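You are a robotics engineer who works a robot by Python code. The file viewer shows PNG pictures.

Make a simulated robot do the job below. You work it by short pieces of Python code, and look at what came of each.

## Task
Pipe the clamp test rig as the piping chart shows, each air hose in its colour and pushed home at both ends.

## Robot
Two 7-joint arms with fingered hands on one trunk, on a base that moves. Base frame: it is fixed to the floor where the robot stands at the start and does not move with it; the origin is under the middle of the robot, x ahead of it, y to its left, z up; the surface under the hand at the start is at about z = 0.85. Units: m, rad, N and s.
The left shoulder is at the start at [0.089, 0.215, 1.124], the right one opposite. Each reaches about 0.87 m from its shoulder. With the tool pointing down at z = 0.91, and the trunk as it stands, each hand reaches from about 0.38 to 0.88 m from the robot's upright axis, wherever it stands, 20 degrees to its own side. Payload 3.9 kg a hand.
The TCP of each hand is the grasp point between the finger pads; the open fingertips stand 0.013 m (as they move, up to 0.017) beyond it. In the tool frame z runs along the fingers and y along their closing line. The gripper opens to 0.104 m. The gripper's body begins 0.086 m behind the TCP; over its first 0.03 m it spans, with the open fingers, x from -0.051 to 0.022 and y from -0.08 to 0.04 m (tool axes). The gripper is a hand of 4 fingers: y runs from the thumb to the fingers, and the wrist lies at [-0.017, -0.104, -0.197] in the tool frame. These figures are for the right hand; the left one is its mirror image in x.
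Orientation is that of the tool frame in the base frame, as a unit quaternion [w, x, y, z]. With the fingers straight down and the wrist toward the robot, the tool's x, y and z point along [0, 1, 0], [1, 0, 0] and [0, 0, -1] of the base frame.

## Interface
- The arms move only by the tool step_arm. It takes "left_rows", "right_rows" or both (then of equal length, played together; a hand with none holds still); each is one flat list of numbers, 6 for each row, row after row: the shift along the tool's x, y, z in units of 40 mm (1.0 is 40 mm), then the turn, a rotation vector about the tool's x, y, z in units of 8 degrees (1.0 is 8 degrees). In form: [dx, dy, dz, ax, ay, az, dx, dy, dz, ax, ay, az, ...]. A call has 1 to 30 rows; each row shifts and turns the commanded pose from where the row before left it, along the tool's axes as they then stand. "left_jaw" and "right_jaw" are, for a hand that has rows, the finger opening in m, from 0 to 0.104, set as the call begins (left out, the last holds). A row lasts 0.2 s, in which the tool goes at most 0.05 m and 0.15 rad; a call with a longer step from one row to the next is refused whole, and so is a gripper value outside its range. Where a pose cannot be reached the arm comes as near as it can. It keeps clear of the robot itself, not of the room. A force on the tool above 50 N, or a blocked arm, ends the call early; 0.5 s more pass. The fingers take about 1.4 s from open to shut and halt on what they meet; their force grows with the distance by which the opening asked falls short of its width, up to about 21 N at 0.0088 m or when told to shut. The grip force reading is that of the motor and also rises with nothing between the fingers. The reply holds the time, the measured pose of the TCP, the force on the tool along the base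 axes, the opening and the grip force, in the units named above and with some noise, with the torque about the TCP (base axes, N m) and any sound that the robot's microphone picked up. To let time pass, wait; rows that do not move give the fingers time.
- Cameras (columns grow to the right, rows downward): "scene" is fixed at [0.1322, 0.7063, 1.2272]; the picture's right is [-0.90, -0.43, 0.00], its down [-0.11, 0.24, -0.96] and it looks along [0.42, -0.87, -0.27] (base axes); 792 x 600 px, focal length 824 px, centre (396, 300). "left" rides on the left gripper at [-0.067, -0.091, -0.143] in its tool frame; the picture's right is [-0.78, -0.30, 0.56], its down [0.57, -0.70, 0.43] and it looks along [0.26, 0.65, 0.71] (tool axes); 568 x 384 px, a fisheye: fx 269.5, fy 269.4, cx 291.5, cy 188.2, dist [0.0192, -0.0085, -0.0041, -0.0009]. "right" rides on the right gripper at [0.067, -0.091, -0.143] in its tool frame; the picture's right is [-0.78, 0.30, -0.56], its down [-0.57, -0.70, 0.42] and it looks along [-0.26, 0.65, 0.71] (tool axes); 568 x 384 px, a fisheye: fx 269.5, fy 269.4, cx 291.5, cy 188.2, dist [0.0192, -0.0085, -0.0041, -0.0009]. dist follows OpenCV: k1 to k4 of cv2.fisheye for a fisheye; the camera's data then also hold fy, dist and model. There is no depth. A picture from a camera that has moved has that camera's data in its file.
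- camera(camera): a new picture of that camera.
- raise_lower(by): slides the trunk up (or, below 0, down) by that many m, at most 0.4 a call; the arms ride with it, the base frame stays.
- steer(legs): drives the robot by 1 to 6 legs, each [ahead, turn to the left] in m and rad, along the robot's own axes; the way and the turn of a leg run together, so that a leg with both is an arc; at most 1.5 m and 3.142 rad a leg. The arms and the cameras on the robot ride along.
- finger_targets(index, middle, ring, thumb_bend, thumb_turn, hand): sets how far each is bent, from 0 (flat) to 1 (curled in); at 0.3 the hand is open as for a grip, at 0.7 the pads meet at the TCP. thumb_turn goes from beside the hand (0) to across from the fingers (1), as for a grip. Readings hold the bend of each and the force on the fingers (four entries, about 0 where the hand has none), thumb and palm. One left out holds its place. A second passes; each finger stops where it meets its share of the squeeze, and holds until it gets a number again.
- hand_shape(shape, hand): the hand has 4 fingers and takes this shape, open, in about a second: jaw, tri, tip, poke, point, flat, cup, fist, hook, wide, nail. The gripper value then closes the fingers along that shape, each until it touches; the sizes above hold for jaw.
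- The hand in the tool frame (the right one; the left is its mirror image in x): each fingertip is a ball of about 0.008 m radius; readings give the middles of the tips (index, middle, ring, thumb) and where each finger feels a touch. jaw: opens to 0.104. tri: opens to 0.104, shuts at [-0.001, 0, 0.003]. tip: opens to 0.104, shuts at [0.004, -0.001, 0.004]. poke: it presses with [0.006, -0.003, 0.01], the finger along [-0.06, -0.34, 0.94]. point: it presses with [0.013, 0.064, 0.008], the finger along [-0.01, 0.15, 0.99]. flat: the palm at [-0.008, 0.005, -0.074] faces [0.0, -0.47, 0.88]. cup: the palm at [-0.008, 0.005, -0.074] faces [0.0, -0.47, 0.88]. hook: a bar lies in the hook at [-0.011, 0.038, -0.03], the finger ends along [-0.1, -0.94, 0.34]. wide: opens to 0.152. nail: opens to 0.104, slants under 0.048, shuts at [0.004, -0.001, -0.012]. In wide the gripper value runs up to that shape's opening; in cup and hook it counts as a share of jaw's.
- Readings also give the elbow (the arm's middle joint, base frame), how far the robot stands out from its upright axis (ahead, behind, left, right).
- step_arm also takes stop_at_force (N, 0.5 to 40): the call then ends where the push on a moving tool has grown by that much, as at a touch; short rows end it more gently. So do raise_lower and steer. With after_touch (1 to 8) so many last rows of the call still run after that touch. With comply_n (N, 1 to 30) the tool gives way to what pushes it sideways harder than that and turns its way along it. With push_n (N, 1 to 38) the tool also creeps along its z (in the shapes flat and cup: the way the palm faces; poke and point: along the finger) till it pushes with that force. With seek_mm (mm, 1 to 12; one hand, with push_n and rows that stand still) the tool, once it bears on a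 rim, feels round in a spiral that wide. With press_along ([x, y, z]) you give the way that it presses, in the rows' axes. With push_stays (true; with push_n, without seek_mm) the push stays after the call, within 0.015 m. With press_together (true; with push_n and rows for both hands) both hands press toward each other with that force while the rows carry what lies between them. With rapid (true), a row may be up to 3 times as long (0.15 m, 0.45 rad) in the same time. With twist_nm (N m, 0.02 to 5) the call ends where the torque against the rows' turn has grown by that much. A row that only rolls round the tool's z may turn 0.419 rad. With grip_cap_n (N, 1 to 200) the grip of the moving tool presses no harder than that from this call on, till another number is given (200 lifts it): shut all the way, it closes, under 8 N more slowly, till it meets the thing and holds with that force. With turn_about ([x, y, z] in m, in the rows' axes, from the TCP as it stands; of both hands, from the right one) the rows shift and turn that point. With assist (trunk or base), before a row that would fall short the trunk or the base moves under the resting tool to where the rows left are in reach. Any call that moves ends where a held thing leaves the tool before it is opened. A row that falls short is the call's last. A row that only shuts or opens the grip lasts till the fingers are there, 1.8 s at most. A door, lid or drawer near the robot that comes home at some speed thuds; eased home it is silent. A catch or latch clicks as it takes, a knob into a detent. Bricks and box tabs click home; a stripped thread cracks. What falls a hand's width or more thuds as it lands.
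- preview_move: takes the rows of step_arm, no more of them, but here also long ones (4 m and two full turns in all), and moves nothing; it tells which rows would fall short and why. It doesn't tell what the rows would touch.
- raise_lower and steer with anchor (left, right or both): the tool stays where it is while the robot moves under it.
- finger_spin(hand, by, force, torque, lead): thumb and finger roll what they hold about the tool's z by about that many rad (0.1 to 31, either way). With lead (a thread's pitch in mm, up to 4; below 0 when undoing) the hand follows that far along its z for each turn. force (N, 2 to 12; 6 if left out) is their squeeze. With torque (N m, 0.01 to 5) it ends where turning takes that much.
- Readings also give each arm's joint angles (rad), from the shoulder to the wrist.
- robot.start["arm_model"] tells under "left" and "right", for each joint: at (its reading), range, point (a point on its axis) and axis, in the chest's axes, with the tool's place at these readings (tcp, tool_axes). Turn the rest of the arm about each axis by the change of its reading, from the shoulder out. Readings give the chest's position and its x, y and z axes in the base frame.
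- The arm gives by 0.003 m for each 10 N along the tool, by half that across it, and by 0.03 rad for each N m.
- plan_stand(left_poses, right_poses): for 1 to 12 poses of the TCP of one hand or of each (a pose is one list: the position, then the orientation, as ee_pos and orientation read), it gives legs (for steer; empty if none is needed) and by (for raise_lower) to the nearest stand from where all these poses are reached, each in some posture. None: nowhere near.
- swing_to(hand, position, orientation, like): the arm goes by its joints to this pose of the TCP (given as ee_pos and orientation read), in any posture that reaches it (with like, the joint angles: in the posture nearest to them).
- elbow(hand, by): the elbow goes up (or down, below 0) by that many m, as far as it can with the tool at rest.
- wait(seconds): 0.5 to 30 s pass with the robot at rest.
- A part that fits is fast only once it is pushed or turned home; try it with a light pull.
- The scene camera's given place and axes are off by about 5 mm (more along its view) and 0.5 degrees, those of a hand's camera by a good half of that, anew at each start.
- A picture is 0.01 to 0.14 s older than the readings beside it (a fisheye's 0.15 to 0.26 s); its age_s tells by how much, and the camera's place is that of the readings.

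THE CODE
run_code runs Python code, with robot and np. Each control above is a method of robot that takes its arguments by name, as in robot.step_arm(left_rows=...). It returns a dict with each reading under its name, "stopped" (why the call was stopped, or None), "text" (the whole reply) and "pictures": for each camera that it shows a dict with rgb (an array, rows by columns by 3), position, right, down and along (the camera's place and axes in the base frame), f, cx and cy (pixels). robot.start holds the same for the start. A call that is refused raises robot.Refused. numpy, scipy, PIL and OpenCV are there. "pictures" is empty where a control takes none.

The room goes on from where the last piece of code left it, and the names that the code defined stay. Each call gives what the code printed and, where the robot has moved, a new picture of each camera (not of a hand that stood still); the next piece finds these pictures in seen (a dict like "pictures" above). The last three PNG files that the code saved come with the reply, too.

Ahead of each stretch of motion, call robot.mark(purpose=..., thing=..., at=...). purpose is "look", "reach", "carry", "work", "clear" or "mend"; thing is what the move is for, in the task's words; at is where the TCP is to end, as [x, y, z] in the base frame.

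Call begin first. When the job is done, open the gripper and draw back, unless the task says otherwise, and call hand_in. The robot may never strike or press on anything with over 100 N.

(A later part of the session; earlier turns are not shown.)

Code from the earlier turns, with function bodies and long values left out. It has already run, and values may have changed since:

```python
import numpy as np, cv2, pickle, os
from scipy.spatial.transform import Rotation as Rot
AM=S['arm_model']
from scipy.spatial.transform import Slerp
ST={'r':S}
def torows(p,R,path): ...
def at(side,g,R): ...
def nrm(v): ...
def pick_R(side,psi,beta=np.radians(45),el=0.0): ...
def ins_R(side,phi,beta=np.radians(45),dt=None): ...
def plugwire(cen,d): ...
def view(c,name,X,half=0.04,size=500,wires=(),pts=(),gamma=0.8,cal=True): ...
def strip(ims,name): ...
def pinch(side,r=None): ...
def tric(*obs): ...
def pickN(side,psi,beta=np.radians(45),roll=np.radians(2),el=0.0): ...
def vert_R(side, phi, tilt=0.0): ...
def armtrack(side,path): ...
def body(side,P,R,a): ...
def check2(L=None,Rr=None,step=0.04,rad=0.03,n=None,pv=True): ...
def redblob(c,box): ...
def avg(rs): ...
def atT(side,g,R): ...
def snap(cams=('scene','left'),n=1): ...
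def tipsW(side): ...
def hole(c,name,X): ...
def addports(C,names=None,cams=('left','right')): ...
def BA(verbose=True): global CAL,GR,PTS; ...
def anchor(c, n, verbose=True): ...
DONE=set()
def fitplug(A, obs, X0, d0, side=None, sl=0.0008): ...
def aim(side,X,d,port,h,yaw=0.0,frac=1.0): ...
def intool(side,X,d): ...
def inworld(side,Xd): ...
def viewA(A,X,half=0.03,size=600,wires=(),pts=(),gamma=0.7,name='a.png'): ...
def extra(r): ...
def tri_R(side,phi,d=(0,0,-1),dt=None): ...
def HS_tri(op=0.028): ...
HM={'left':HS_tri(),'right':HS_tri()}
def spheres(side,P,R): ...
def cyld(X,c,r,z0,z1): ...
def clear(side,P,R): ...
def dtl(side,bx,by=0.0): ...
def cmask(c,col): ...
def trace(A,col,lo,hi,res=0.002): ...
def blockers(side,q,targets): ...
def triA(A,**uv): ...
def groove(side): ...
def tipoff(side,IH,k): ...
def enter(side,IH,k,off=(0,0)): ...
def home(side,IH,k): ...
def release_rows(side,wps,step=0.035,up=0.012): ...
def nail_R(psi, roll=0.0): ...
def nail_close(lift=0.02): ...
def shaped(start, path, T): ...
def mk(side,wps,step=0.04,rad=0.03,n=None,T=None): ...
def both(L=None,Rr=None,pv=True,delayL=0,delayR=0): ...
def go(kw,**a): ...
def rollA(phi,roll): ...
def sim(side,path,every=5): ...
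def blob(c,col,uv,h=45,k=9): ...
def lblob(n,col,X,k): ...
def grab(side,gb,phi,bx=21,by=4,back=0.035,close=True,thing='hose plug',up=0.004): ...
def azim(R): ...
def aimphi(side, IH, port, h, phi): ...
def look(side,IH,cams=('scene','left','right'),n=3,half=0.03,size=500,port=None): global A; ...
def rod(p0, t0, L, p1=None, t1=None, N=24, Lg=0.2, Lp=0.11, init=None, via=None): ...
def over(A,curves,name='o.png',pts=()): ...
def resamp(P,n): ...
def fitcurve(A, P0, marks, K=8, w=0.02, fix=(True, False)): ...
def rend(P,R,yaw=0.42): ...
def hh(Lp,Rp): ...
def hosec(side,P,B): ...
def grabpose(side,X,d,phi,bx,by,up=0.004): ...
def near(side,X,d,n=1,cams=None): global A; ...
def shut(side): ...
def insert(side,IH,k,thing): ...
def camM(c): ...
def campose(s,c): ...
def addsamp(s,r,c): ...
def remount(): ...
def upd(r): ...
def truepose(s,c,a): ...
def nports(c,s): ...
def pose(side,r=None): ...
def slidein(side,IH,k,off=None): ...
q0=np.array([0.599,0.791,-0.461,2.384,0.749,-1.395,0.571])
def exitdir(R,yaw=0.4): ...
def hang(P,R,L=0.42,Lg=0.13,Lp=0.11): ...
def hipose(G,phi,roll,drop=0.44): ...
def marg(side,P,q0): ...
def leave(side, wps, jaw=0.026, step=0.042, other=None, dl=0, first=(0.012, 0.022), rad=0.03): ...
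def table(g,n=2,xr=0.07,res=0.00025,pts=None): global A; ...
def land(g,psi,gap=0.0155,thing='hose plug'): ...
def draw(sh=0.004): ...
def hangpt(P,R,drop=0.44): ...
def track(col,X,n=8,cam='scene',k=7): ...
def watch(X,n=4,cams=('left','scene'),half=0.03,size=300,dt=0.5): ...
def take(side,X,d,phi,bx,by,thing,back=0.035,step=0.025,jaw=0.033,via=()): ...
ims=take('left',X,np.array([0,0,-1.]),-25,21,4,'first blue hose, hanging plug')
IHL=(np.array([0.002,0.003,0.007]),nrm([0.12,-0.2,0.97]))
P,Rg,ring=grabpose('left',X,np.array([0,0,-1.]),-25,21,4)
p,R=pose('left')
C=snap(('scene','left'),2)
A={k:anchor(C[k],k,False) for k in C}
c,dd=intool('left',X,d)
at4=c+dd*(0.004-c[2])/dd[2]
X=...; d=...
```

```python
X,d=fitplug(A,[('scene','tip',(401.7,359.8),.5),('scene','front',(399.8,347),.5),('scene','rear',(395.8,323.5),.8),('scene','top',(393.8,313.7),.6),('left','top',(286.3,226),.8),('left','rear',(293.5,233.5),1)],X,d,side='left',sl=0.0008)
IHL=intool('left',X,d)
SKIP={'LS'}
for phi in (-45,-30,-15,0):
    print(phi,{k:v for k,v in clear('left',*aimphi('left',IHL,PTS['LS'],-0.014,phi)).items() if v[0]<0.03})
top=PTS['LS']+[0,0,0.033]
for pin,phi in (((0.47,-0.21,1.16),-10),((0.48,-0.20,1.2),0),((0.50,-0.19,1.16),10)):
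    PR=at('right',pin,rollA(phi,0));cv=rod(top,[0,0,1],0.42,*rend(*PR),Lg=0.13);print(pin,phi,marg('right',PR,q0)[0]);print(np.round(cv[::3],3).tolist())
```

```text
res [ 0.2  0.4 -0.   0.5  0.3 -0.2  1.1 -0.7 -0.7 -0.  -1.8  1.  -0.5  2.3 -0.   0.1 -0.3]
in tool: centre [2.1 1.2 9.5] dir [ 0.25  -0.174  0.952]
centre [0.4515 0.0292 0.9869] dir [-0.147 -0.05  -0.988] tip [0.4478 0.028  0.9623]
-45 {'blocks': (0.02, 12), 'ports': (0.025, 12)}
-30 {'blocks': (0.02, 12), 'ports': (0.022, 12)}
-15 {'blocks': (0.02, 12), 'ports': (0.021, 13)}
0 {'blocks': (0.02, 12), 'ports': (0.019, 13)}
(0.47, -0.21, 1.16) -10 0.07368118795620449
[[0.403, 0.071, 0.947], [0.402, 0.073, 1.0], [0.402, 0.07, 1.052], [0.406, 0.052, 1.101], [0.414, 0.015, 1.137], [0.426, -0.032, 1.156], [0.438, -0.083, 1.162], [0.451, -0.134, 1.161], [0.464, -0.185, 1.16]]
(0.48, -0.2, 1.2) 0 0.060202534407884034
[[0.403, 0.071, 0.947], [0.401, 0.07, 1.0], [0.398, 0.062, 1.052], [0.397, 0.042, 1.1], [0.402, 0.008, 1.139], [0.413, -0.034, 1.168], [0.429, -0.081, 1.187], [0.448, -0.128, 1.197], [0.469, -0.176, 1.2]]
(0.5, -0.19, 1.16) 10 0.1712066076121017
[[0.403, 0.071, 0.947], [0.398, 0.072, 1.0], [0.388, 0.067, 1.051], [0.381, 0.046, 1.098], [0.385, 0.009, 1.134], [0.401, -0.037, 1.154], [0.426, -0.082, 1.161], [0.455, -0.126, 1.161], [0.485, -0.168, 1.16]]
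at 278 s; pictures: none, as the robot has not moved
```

```python
def holdR(phi,tilt): return vert_R('right',np.radians(phi),np.radians(tilt))
def mj(side,P,q0=None):
    m,q=marg(side,P,np.array(ST['r'][side+'_joint angles']) if q0 is None else q0);rg=np.array(AM[side]['range']);return round(float(m),2),int(np.minimum(q-rg[:,0],rg[:,1]-q).argmin()+1)
qR=np.array([0.34,0.59,-0.85,2.03,0.03,-1.57,1.27])
for pin,phi,tilt in (((0.47,-0.17,1.10),-5,15),((0.48,-0.17,1.08),-5,20),((0.47,-0.16,1.03),-5,30),((0.46,-0.16,1.02),-10,30),((0.47,-0.15,1.02),0,35)):
    PR=at('right',pin,holdR(phi,tilt));cv=rod(top,[0,0,1],0.42,*rend(*PR),Lg=0.13);print(pin,phi,tilt,mj('right',PR,qR));print(np.round(cv[::3],3).tolist())
```

```text
(0.47, -0.17, 1.1) -5 15 (0.15, 4)
[[0.403, 0.071, 0.947], [0.4, 0.078, 0.999], [0.393, 0.087, 1.05], [0.39, 0.078, 1.102], [0.396, 0.043, 1.14], [0.409, -0.006, 1.152], [0.426, -0.054, 1.142], [0.444, -0.1, 1.123], [0.461, -0.146, 1.106]]
(0.48, -0.17, 1.08) -5 20 (0.22, 4)
[[0.403, 0.071, 0.947], [0.4, 0.078, 0.999], [0.395, 0.085, 1.051], [0.395, 0.074, 1.102], [0.404, 0.038, 1.138], [0.42, -0.011, 1.146], [0.437, -0.058, 1.132], [0.454, -0.102, 1.109], [0.471, -0.147, 1.088]]
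(0.47, -0.16, 1.03) -5 30 (0.34, 4)
[[0.403, 0.071, 0.947], [0.399, 0.078, 0.999], [0.392, 0.084, 1.051], [0.388, 0.07, 1.1], [0.393, 0.029, 1.131], [0.408, -0.02, 1.13], [0.425, -0.063, 1.104], [0.443, -0.099, 1.071], [0.461, -0.139, 1.042]]
(0.46, -0.16, 1.02) -10 30 (0.34, 4)
[[0.403, 0.071, 0.947], [0.4, 0.078, 0.999], [0.395, 0.086, 1.051], [0.393, 0.072, 1.101], [0.4, 0.031, 1.13], [0.412, -0.019, 1.126], [0.426, -0.061, 1.098], [0.439, -0.098, 1.062], [0.453, -0.138, 1.032]]
(0.47, -0.15, 1.02) 0 35 (0.39, 4)
[[0.403, 0.071, 0.947], [0.398, 0.078, 0.999], [0.387, 0.083, 1.05], [0.377, 0.068, 1.099], [0.379, 0.026, 1.128], [0.393, -0.023, 1.126], [0.414, -0.063, 1.1], [0.437, -0.096, 1.066], [0.459, -0.131, 1.034]]
at 278 s; pictures: none, as the robot has not moved
```

```python
def bias(side,IH,b=0.0015):
    # the fits put the pin too far to the ring side
    s=1 if side=='left' else -1;return (IH[0],nrm(IH[1]-np.array([s*b/0.025,0,0])))
IHb=bias('left',IHL,0.001)
Pg=aimphi('left',IHb,PTS['LS'],0.004,-12)
R_=mk('right',[at('right',(0.545,-0.12,1.27),rollA(25,8)),at('right',(0.485,-0.175,1.11),holdR(-10,12))],step=0.035,rad=0.06)
L_=mk('left',[aimphi('left',IHb,PTS['LS']+[0.008,-0.006,0],0.03,-14),Pg],rad=0.02,n=len(R_)-3)
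kw=both(L_,R_,delayL=3);sim('right',R_)
robot.mark(purpose='carry',thing='first blue hose to L SHUT',at=[float(v) for v in Pg[0]])
r=go(kw)
X,d=look('left',IHb,port='LS');print(tipoff('left',IHb,'LS'),groove('left'))
```

```text
rows 14 hand-hand (0.235, 9, 3, 13)
  left {} q [ 0.02  0.89 -1.08  2.09 -0.38 -0.73  1.43] elbow [0.09 0.43 1.2 ]
  right {} q [ 0.04  0.83 -0.5   2.34  0.27 -1.34  1.13] elbow [ 0.11 -0.42  1.2 ]
  n 14 margin 0.15 row 10 joint 4 end q [ 0.04  0.83 -0.5   2.34  0.27 -1.34  1.13] elbow [ 0.11 -0.42  1.2 ]
left t 281.6  [0.3994 0.0711 0.9529] F [0.5, -0.5, 0.0] ff [10.9, 9.9, 0.1, 0.0, 19.0] 
right t 281.6  [ 0.4851 -0.1778  1.0972] F [-0.4, 0.1, -0.1] ff [7.3, 0.0, 0.0, 0.1, 7.0] 
scene {'tip': (np.float64(425.8), np.float64(427.4)), 'front': (np.float64(426.0), np.float64(414.1)), 'rear': (np.float64(426.4), np.float64(389.2)), 'top': (np.float64(426.6), np.float64(378.7))}
left {'tip': (np.float64(311.6), np.float64(260.1)), 'front': (np.float64(305.1), np.float64(252.0)), 'rear': (np.float64(291.1), np.float64(234.8)), 'top': (np.float64(284.6), np.float64(226.5))}
right {'tip': (np.float64(34.6), np.float64(277.4)), 'front': (np.float64(30.3), np.float64(274.4)), 'rear': (np.float64(21.7), np.float64(268.2)), 'top': (np.float64(17.9), np.float64(265.4))}
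scene box 393 373 scale 7.576
left box 260 206 scale 6.098
right box 6 251 scale 11.905
[-0.      0.0006  0.0039] [0.0019 0.0019 0.003 ]
at 285 s; pictures: scene, right, left, a.png
```

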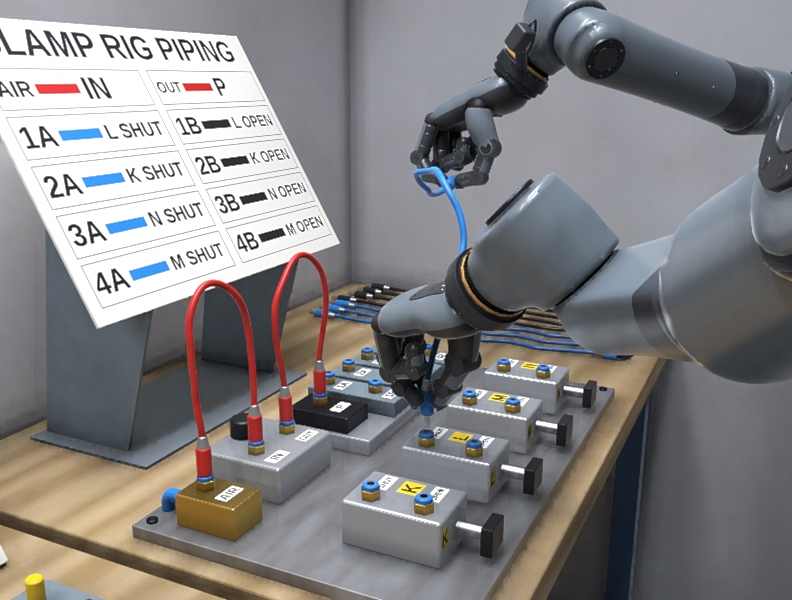

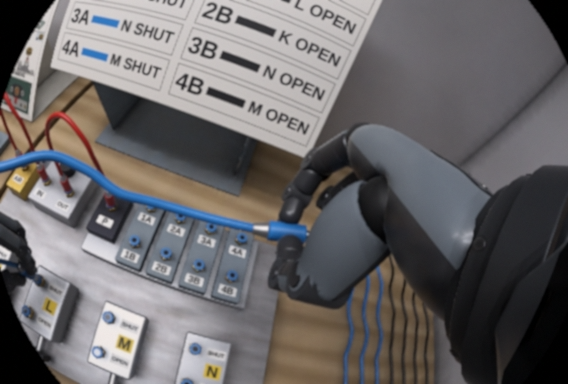

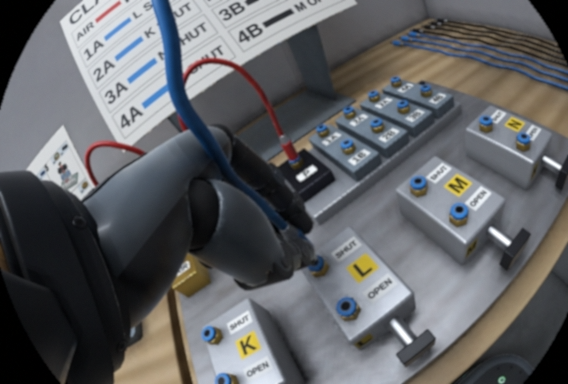

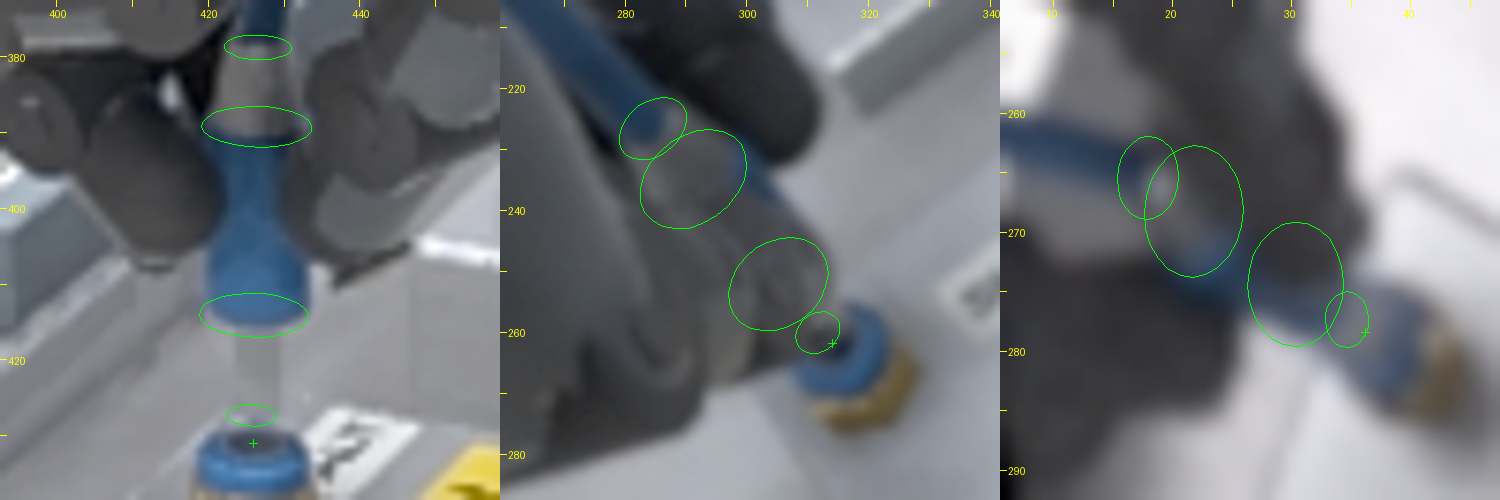

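```python
def enter(side,IH,k,off=(0,0)):
    # off: where the real tip lies from the modelled one
    p,R=pose(side);e=tipoff(side,IH,k);c=np.r_[-np.array(off)-e[:2],0]
    zs=np.r_[max(0,e[2]-0.002),np.linspace(e[2]+0.001,e[2]+0.009,4)]
    r=upd(robot.step_arm(**{side+'_rows':torows(p,R,[(p+c-[0,0,z],R) for z in zs])},stop_at_force=7))
    e=tipoff(side,IH,k);print('enter',r['stopped'] and r['stopped'][:20],np.round(e*1000,1),r[side+'_force']);return e
def home(side,IH,k):
    heard=None
    for i in range(3):
        p,R=pose(side);e=tipoff(side,IH,k);F=np.array(ST['r'][side+'_force'])
        dz=(e[2]+0.0095+0.013-0.0005*F[2]) if i==0 else 0.003
        lat=np.zeros(3) if i==0 else np.r_[np.clip(F[:2]*0.0003,-0.0018,0.0018),0]
        n=max(2,int(dz/0.003))
        r=upd(robot.step_arm(**{side+'_rows':torows(p,R,[(p+(lat-[0,0,dz])*f,R) for f in np.linspace(0,1,n+1)[1:]])},stop_at_force=max(5,34-F[2])))
        heard=r.get('heard');print('push',r['stopped'] and r['stopped'][:60],np.round(tipoff(side,IH,k)*1000,1),r[side+'_force'],r[side+'_finger forces'],heard)
        if heard or r['stopped'] or r[side+'_force'][2]>30: break
    return heard
def insert(side,IH,k,thing,off=(0,0)):
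    robot.mark(purpose='work',thing=thing,at=[float(v) for v in pose(side)[0]-[0,0,0.017]])
    e=enter(side,IH,k,off);h=None
    if e[2]<-0.003: h=home(side,IH,k)
    if h: DONE.add(k);print('seat',[np.round(v,4) for v in intool(side,PTS[k]+[0,0,0.012],np.array([0,0,-1.]))])
    return h
h=insert('left',IHb,'LS','first blue hose into L SHUT',(-0.0005,-0.0002))
X,d=look('left',IHb,cams=('scene','left'),port='LS')
```

```text
enter stopped in row 5 (le [ 0.2  0.7 -0.4] [0.1, 1.1, 0.8]
scene {'tip': (np.float64(425.5), np.float64(431.7)), 'front': (np.float64(425.8), np.float64(418.5)), 'rear': (np.float64(426.3), np.float64(393.8)), 'top': (np.float64(426.6), np.float64(383.3))}
left {'tip': (np.float64(311.4), np.float64(260.6)), 'front': (np.float64(304.9), np.float64(252.5)), 'rear': (np.float64(290.9), np.float64(235.4)), 'top': (np.float64(284.3), np.float64(227.2))}
scene box 393 379 scale 7.812
left box 260 206 scale 6.098
at 288 s; pictures: scene, left, a.png
```

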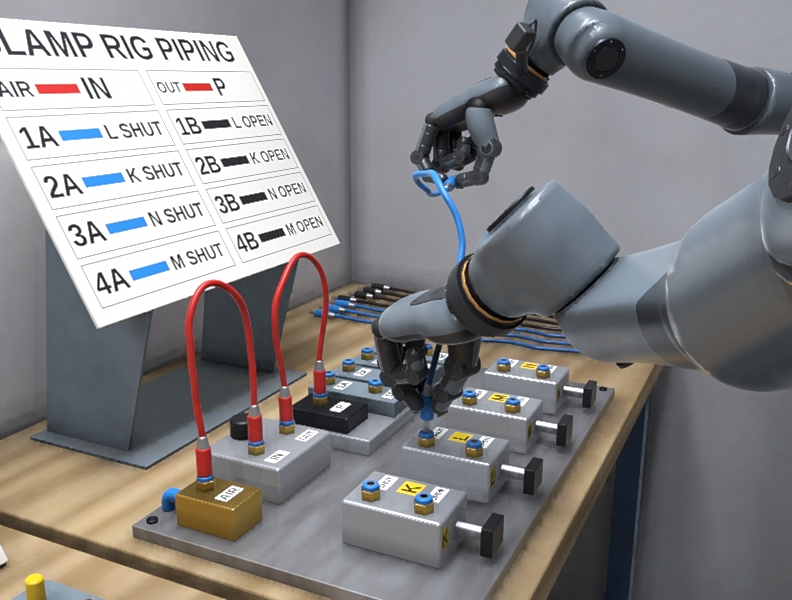

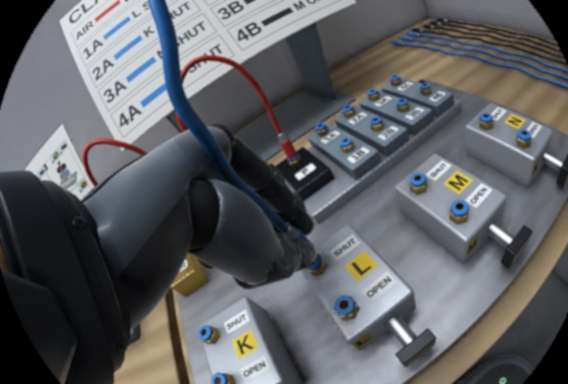

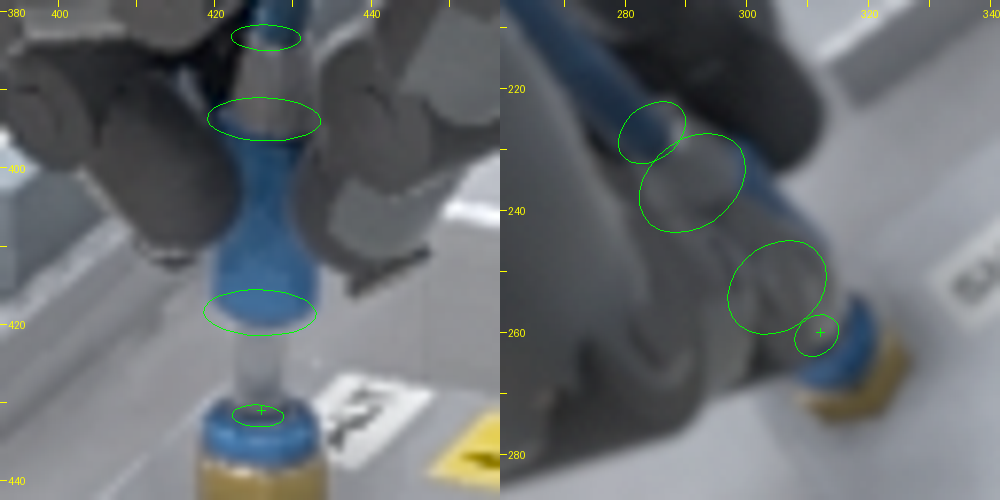

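```python
C=snap(('scene','left','right'),10);A={k:anchor(C[k],k,True) for k in C}
t=np.linspace(0,2*np.pi,30);circ=lambda c,r:np.c_[c[0]+r*np.cos(t),c[1]+r*np.sin(t),np.full(30,c[2])]
viewA(A,PTS['LS']+[0,0,0.006],0.014,600,[circ(PTS['LS'],0.0033)],gamma=0.8)
```

```text
left anchor ['A1', 'B1', 'B2', 'B3', 'B4', 'NS', 'NO', 'MS', 'MO', 'LO', 'KS'] [-1.1 -0.   1.3  2.7 -0.5  0. ] res 0.2
right anchor ['A2', 'A3', 'A4', 'B1', 'B2', 'B3', 'B4', 'NS', 'MS', 'LO'] [ 0.2 -0.2  0.2 -0.5 -1.1 -0.2] res 0.2
scene box 411 409 scale 20.0
left box 291 238 scale 16.667
right box 22 265 scale 25.0
at 288 s; pictures: a.png
```

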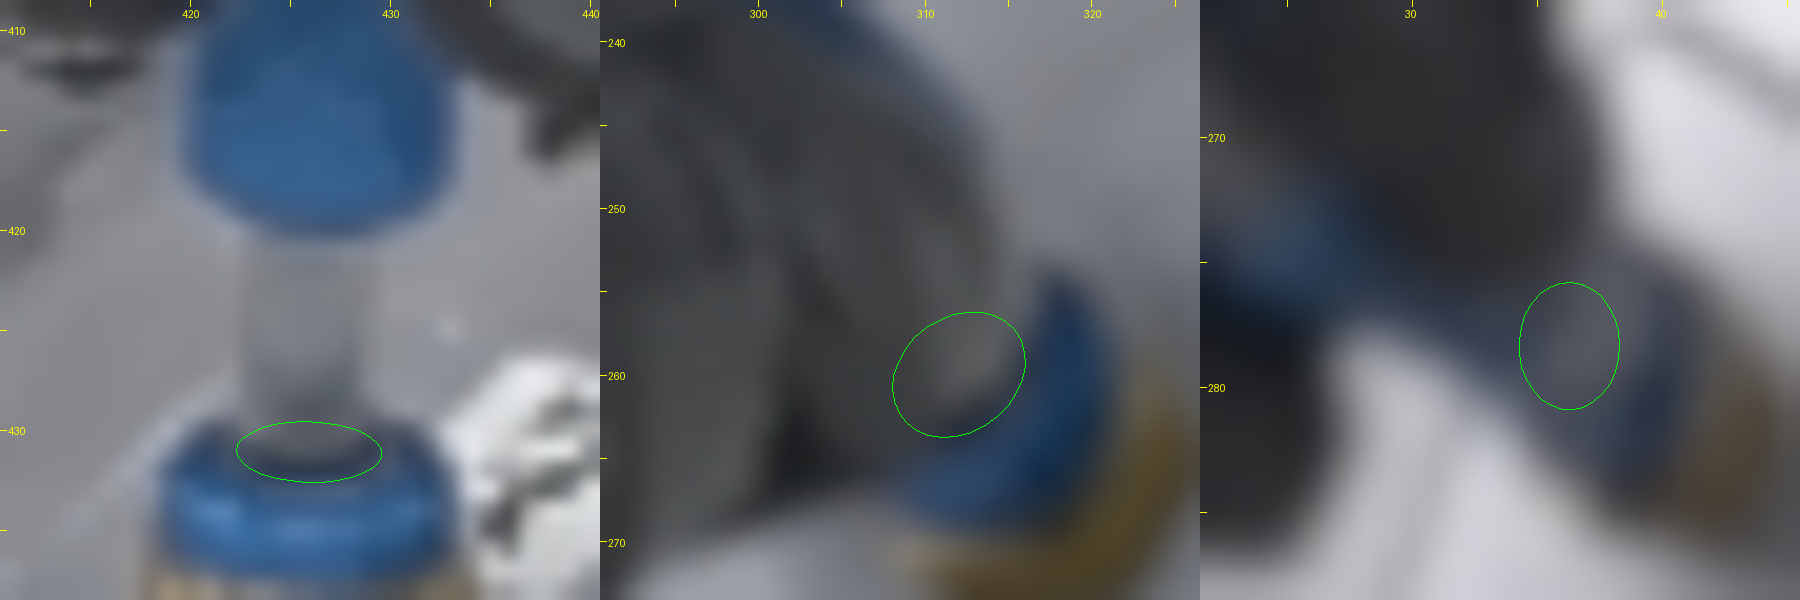

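```python
def slidein(side,IH,k,off=None):
    p,R=pose(side);e=tipoff(side,IH,k);c=np.r_[-(e[:2] if off is None else np.array(off)),0]
    path=[(p+[0,0,0.001]+c*0.6,R),(p+[0,0,0.001]+c,R),(p+c-[0,0,0.002],R),(p+c-[0,0,0.005],R),(p+c-[0,0,0.008],R)]
    r=upd(robot.step_arm(**{side+'_rows':torows(p,R,path)},stop_at_force=7))
    e=tipoff(side,IH,k);print('slide',r['stopped'] and r['stopped'][:18],np.round(e*1000,1),r[side+'_force']);h=None
    if e[2]<-0.003: h=home(side,IH,k)
    if h: DONE.add(k);print('seat',[np.round(v,4) for v in intool(side,PTS[k]+[0,0,0.012],np.array([0,0,-1.]))])
    return h
h=slidein('left',IHb,'LS',off=(0.0007,-0.0017))
X,d=look('left',IHb,cams=('scene','left'),port='LS')
```

```text
slide stopped in row 5 ( [-0.1  2.3 -1.3] [-0.2, 1.3, 1.1]
scene {'tip': (np.float64(425.0), np.float64(433.4)), 'front': (np.float64(425.3), np.float64(420.1)), 'rear': (np.float64(425.8), np.float64(395.3)), 'top': (np.float64(426.0), np.float64(384.9))}
left {'tip': (np.float64(311.6), np.float64(260.0)), 'front': (np.float64(305.1), np.float64(252.0)), 'rear': (np.float64(291.2), np.float64(234.7)), 'top': (np.float64(284.6), np.float64(226.5))}
scene box 392 379 scale 7.576
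left box 260 206 scale 6.098
at 289 s; pictures: scene, a.png
```

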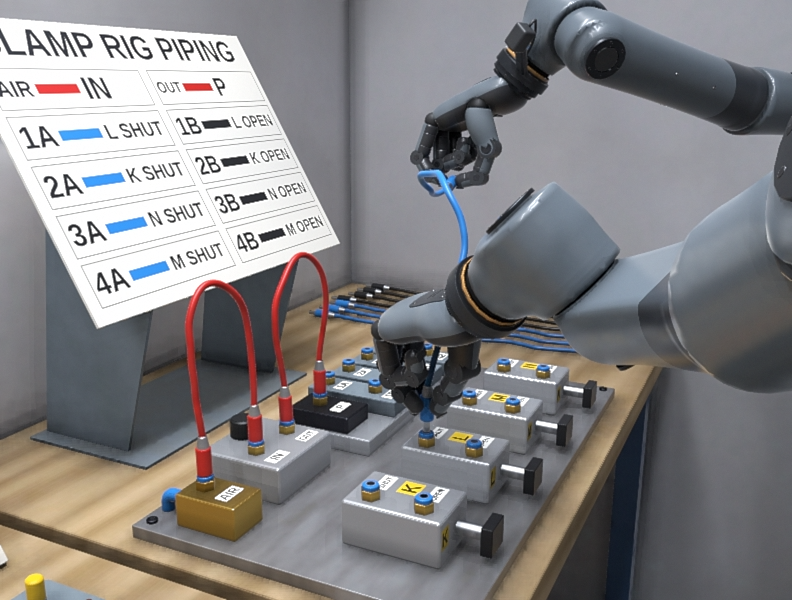

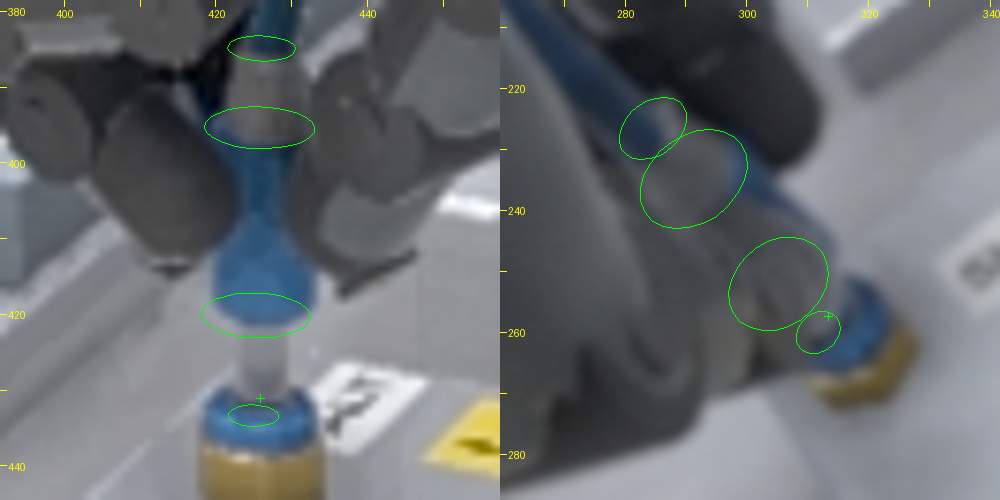

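```python
C=snap(('scene','left','right'),10);A={k:anchor(C[k],k,False) for k in C}
viewA(A,PTS['LS']+[0,0,0.012],0.02,600,[circ(PTS['LS'],0.0033)],gamma=0.7);print(ST['r']['left_fingertips'],ST['r']['left_finger forces'])
```

```text
scene box 405 397 scale 14.286
left box 281 223 scale 11.538
right box 18 261 scale 21.429
[[-0.0086, 0.0086, 0.0034], [0.0106, 0.0069, 0.0024], [0.0302, -0.0042, -0.0628], [-0.0006, -0.0093, 0.0018]] [13.7, 13.6, 0.1, 0.0, 18.1, 0.0]
at 289 s; pictures: a.png
```

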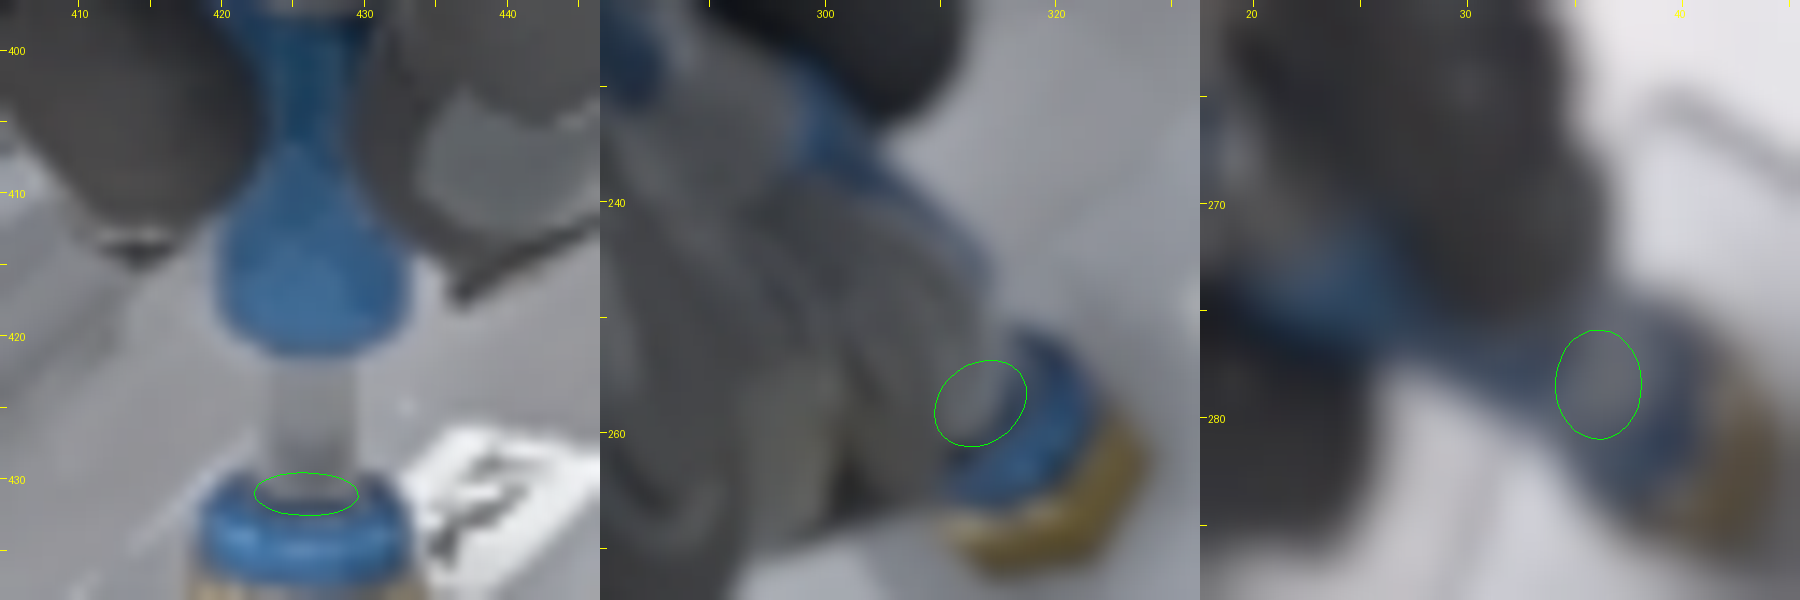

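```python
p,R=pose('left');tipT=R.T@(PTS['LS']-[0,0,0.001]-p);print('tip in tool',tipT*1000, (IHb[0]+IHb[1]*0.025)*1000)
dT=nrm([0.115,IHb[1][1],IHb[1][2]]);IH2=(tipT-dT*0.025,dT);print(IH2)
dW=R@dT;ax=np.cross(dW,[0,0,-1.]);print(ax);c=PTS['LS']-[0,0,0.001]
path=[]
for f,z in ((0.35,0.0005),(0.7,0.002),(1,0.004),(1,0.007),(1,0.010)):
    Q=Rot.from_rotvec(ax*f).as_matrix();path.append((c+Q@(p-c)-[0,0,z],Q@R))
r=upd(robot.step_arm(left_rows=torows(p,R,path),stop_at_force=11))
e=tipoff('left',IH2,'LS');print(r['stopped'],e*1000,r['left_force'])
if e[2]<-0.0035: h=home('left',IH2,'LS')
X,d=look('left',IH2,cams=('scene','left'),port='LS')
```

```text
tip in tool [ 5.1995 -2.5901 33.8666] [ 7.4041 -3.1857 33.5528]
(array([0.0023, 0.0019, 0.0094]), array([ 0.1169, -0.1785,  0.977 ]))
[ 0.0989 -0.0164  0.    ]
stopped in row 5 (left hand): the force on the tool changed by as much as was asked; the commanded pose now lies on the row's line, as far along as the tool got [ 0.9418 -0.3065 -0.9547] [-0.9, 1.0, 2.3]
scene {'tip': (np.float64(425.1), np.float64(431.7)), 'front': (np.float64(425.3), np.float64(418.5)), 'rear': (np.float64(425.8), np.float64(393.6)), 'top': (np.float64(425.9), np.float64(383.2))}
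left {'tip': (np.float64(313.9), np.float64(258.1)), 'front': (np.float64(305.9), np.float64(250.7)), 'rear': (np.float64(289.1), np.float64(234.8)), 'top': (np.float64(281.2), np.float64(227.3))}
scene box 393 379 scale 7.812
left box 260 205 scale 6.098
at 291 s; pictures: scene, left, a.png
```

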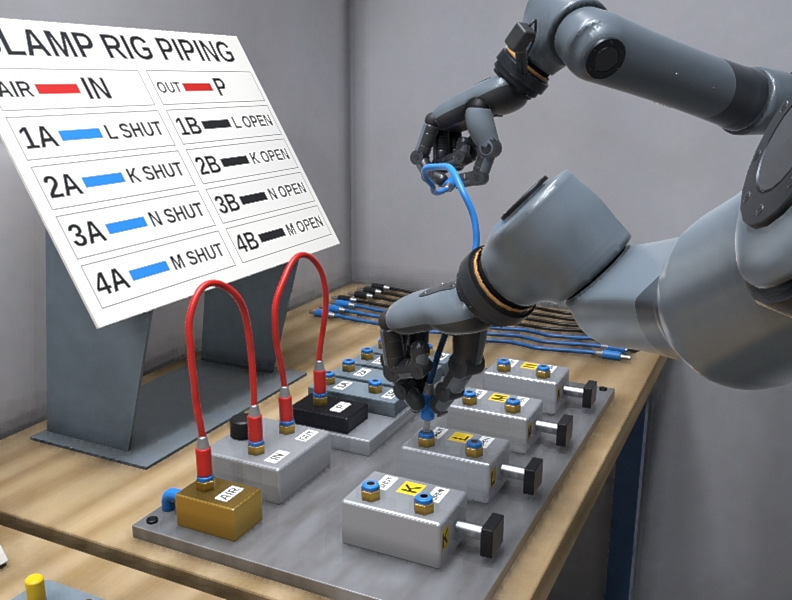

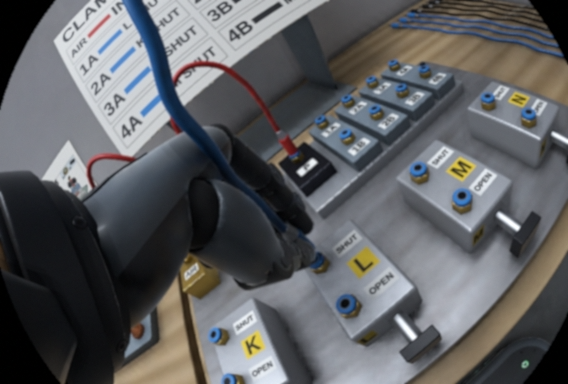

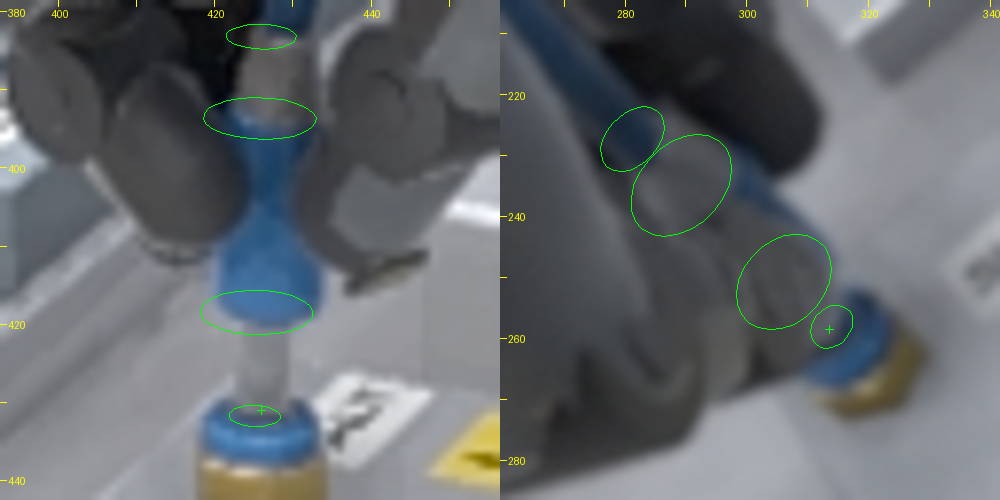

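```python
def seek(side,IH,k,mm=3,n=16):
    p,R=pose(side);dn=[float(v) for v in R.T@np.array([0,0,-1.])]
    r=upd(robot.step_arm(**{side+'_rows':[0]*6},push_n=n,seek_mm=mm,press_along=dn))
    e=tipoff(side,IH,k);print('seek t',r['t'],r['stopped'],np.round(e*1000,1),r[side+'_force'],r.get('heard'),np.round((pose(side)[0]-p)*1000,1));print([l for l in r['text'].split('\n') if 'seek' in l or 'felt' in l or 'touch' in l and 'left_touch' not in l and 'right_touch' not in l]);return r.get('heard'),e
h,e=seek('left',IH2,'LS',3,25)
X,d=look('left',IH2,cams=('scene','left'),port='LS')
```

```text
seek t 295.5 stopped in row 1 (left hand): it sank and bears again, or is held from two sides; the commanded pose is now the measured one [ -0.2   2.8 -15.6] [-4.4, 0.9, 5.0] snap [ -1.7   2.7 -14.7]
['the left tool went since the first touch: [-0.0004, 0.0023, -0.0146]']
scene {'tip': (np.float64(424.7), np.float64(448.1)), 'front': (np.float64(425.2), np.float64(434.9)), 'rear': (np.float64(426.1), np.float64(410.2)), 'top': (np.float64(426.5), np.float64(399.8))}
left {'tip': (np.float64(313.9), np.float64(258.0)), 'front': (np.float64(305.9), np.float64(250.6)), 'rear': (np.float64(289.1), np.float64(234.8)), 'top': (np.float64(281.1), np.float64(227.3))}
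scene box 393 395 scale 7.812
left box 260 205 scale 6.098
at 296 s; pictures: scene, left, a.png
```

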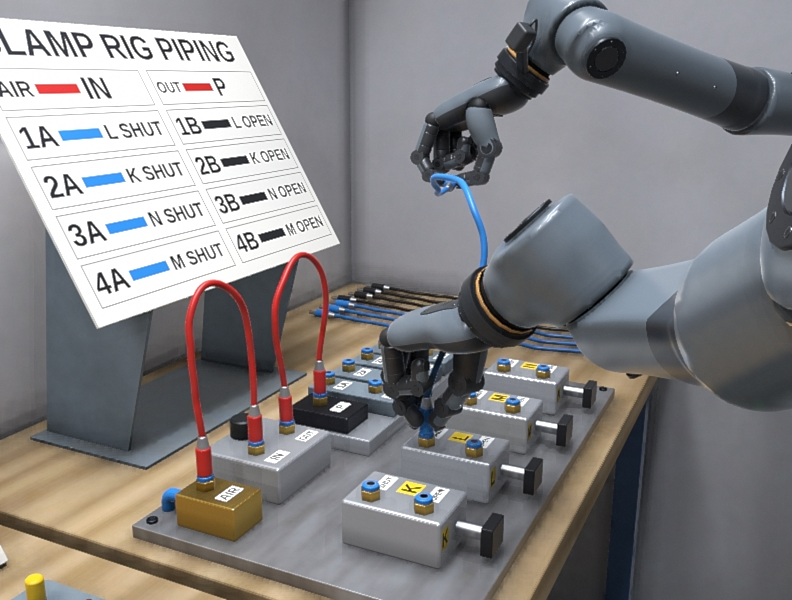

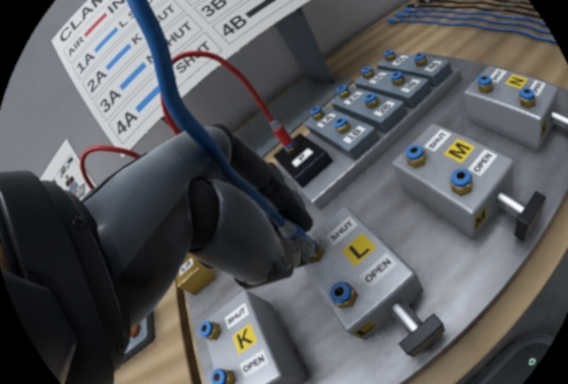

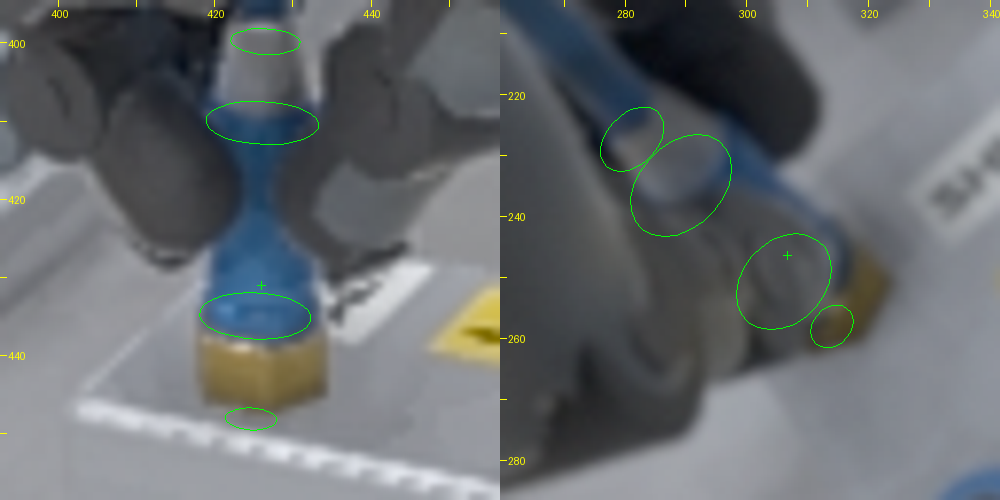

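```python
DONE.add('LS');print('seat',[np.round(v,4) for v in intool('left',PTS['LS']+[0,0,0.012],np.array([0,0,-1.]))])
def cradleplan(k,PR,phi,s=0.225,tilt=22,jaw=0.045):
    top=PTS[k]+[0,0,0.033];cv=rod(top,[0,0,1],0.42,*rend(*PR),Lg=0.13);S_=np.linspace(0,0.42,len(cv))
    pt=lambda s:np.array([np.interp(s,S_,cv[:,j]) for j in range(3)])
    p,R=pose('left');RL=vert_R('left',np.radians(phi),np.radians(tilt));Rm=Slerp([0,1],Rot.from_matrix([R,RL]))(0.5).as_matrix()
    PLc=pt(s)+RL@[0,0,0.024];ring=nrm(RL[:,0]*[1,1,0])
    return cv,[(pt(0.09)+0.008*ring,Rm),(pt(0.165)+[0,0,-0.012],RL),(PLc,RL)]
PR=at('right',(0.465,-0.16,1.025),holdR(-10,30))
cv,W=cradleplan('LS',PR,5);print(np.round([w[0] for w in W],3))
R_=mk('right',[PR],n=11)
kw=leave('left',W,jaw=0.045,step=0.03,other=R_,first=(0.004,0.028),rad=0.02)
robot.mark(purpose='reach',thing='first blue hose, middle',at=[float(v) for v in W[-1][0]])
r=go(kw,left_jaw=0.045)
C=snap(('scene','left','right'),2);A={k:anchor(C[k],k,False) for k in C}
over(A,[cv],name='a.png',pts=tipsW('left'))
```

```text
seat [array([-0.0001,  0.0035,  0.0073]), array([ 0.0979, -0.1897,  0.977 ])]
[[0.396 0.093 1.036]
 [0.397 0.069 1.095]
 [0.409 0.009 1.111]]
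rows 13 hand-hand (0.146, 11, 21, 22)
  left {'ports': (0.003, 0, 12)} q [ 0.03  0.44 -0.87  2.4  -0.11 -1.46  1.21] elbow [0.1  0.33 1.13]
  right {} q [-0.23  0.73 -0.48  2.19  0.25 -0.82  1.12] elbow [ 0.03 -0.4   1.18]
left t 298.5  [0.4136 0.0071 1.1119] F [0.4, -0.2, -0.5] ff [0.1, 0.0, 0.1, 0.0, 0.0] 
right t 298.5  [ 0.4669 -0.1576  1.0114] F [-0.4, -0.2, -0.2] ff [7.4, 0.0, 0.1, 0.0, 6.9]
at 299 s; pictures: scene, right, left
```

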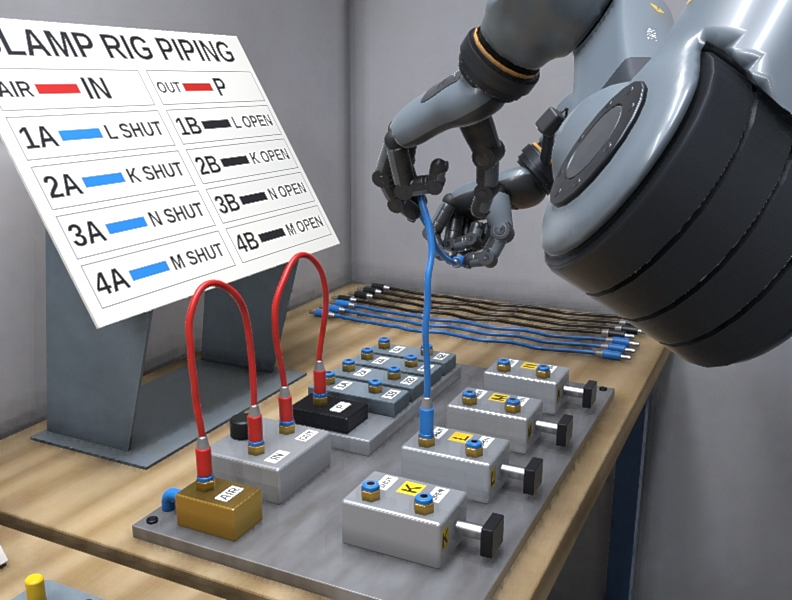

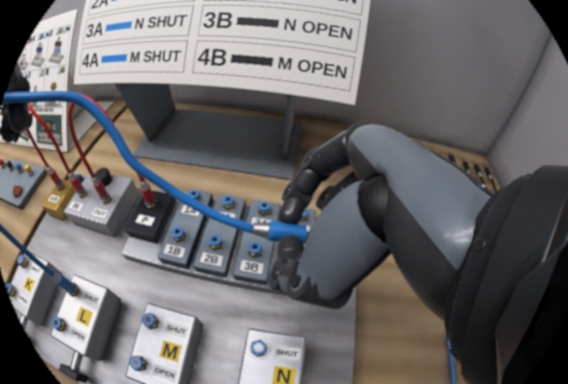

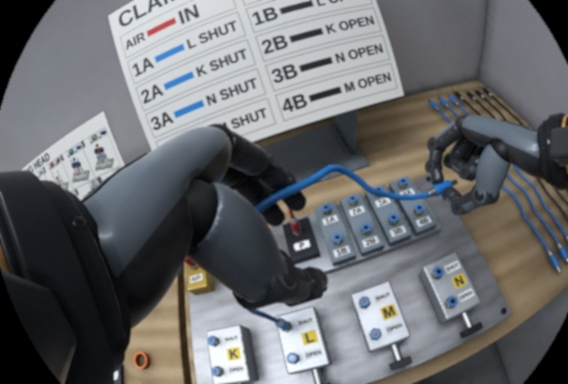

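```python
cvr,L=fitcurve(A,cv,{'scene':[(427,385),(427,330),(428,280),(432,240),(425,212),(420,198)],'left':[(262,207),(300,185),(335,168),(355,178),(385,193),(420,195),(250,308),(270,318)],'right':[(5,98),(50,97),(90,105),(115,135),(135,165),(180,195),(230,222),(3,230),(30,255)]},K=12,fix=(True,True))
print(L);over({k:A[k] for k in ('scene','left')},[cvr],name='a.png',pts=tipsW('left'))
p,R=pose('left');print(np.round((cvr[9:18]-p)@R*1000));print(ST['r']['left_fingertips'])
```

```text
0.4159238598279843
[[ 58.  -3. -11.]
 [ 45.   4. -19.]
 [ 30.  12. -23.]
 [ 14.  19. -22.]
 [ -2.  24. -18.]
 [-16.  30. -10.]
 [-28.  36.   1.]
 [-39.  43.  13.]
 [-47.  48.  27.]]
[[-0.0097, 0.0292, 0.0033], [0.0108, 0.0306, 0.005], [0.03, -0.007, -0.0546], [0.0001, -0.0308, 0.0033]]
at 299 s; pictures: a.png
```

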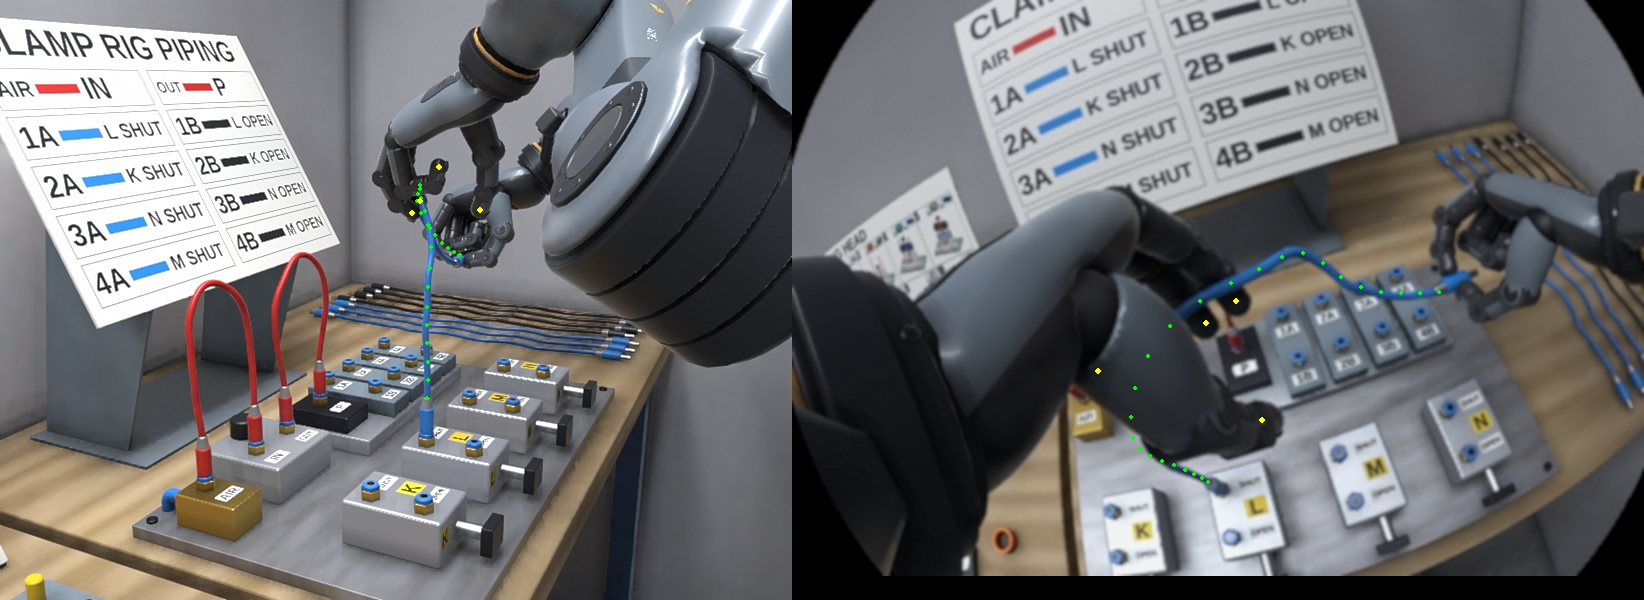

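```python
r=upd(robot.step_arm(left_rows=[0]*6,left_jaw=0.001));print(r['t'],r['left_finger forces'],r['left_opening'])
HM['left']=HS_tri(0.004)
C=snap(('scene','left'),1);A={k:anchor(C[k],k,False) for k in C};viewA(A,pose('left')[0],0.05,450,name='b.png')
```

```text
301.0 [0.1, 0.0, 0.1, 0.0, 0.1, 0.1] 0.0
scene box 392 149 scale 4.167
left box 221 164 scale 3.041
at 302 s; pictures: scene, left, b.png
```

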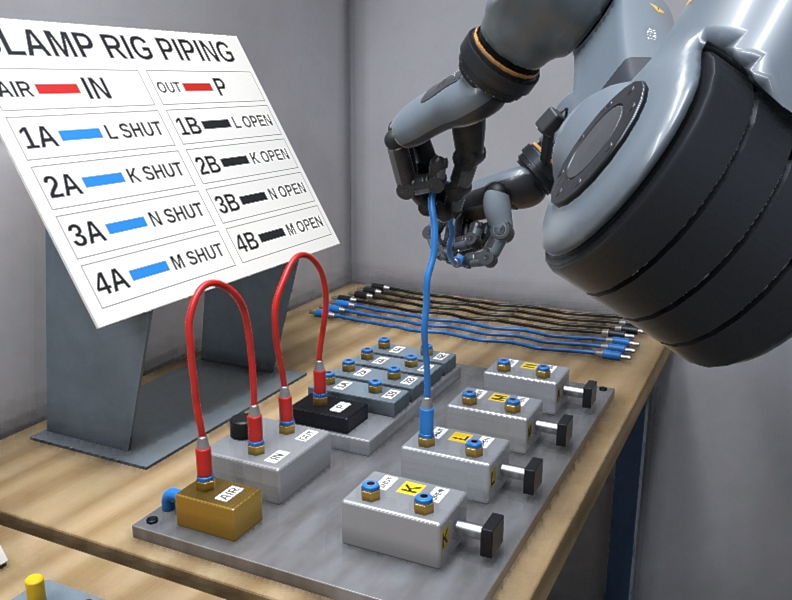

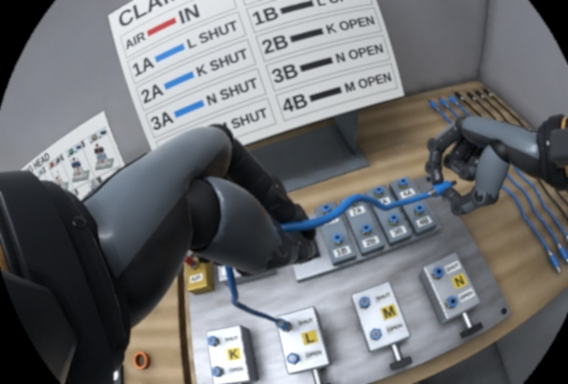

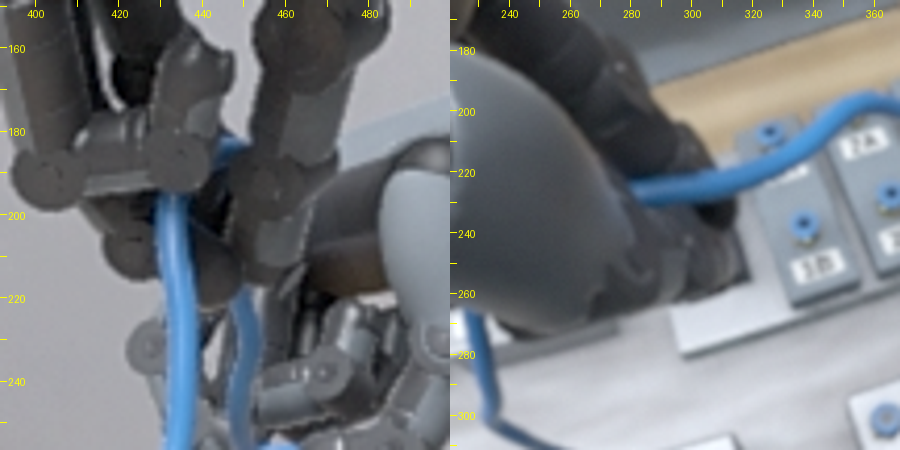

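```python
robot.mark(purpose='reach',thing='first blue hose, second plug',at=[0.43,-0.12,1.0])
r=upd(robot.hand_shape(shape='tri',hand='right'));print(r['t'],r['right_opening'],r.get('heard'))
HM['right']=HS_tri(0.1)
r=upd(robot.wait(seconds=2))
track('blue',np.array([0.42,-0.1,1.0]),4)
```

```text
302.4 0.0939 None
[(513.1, 324.7), (506.1, 325.3), (510.5, 326.5), (511.1, 323.3)]
at 306 s; pictures: scene, right
```

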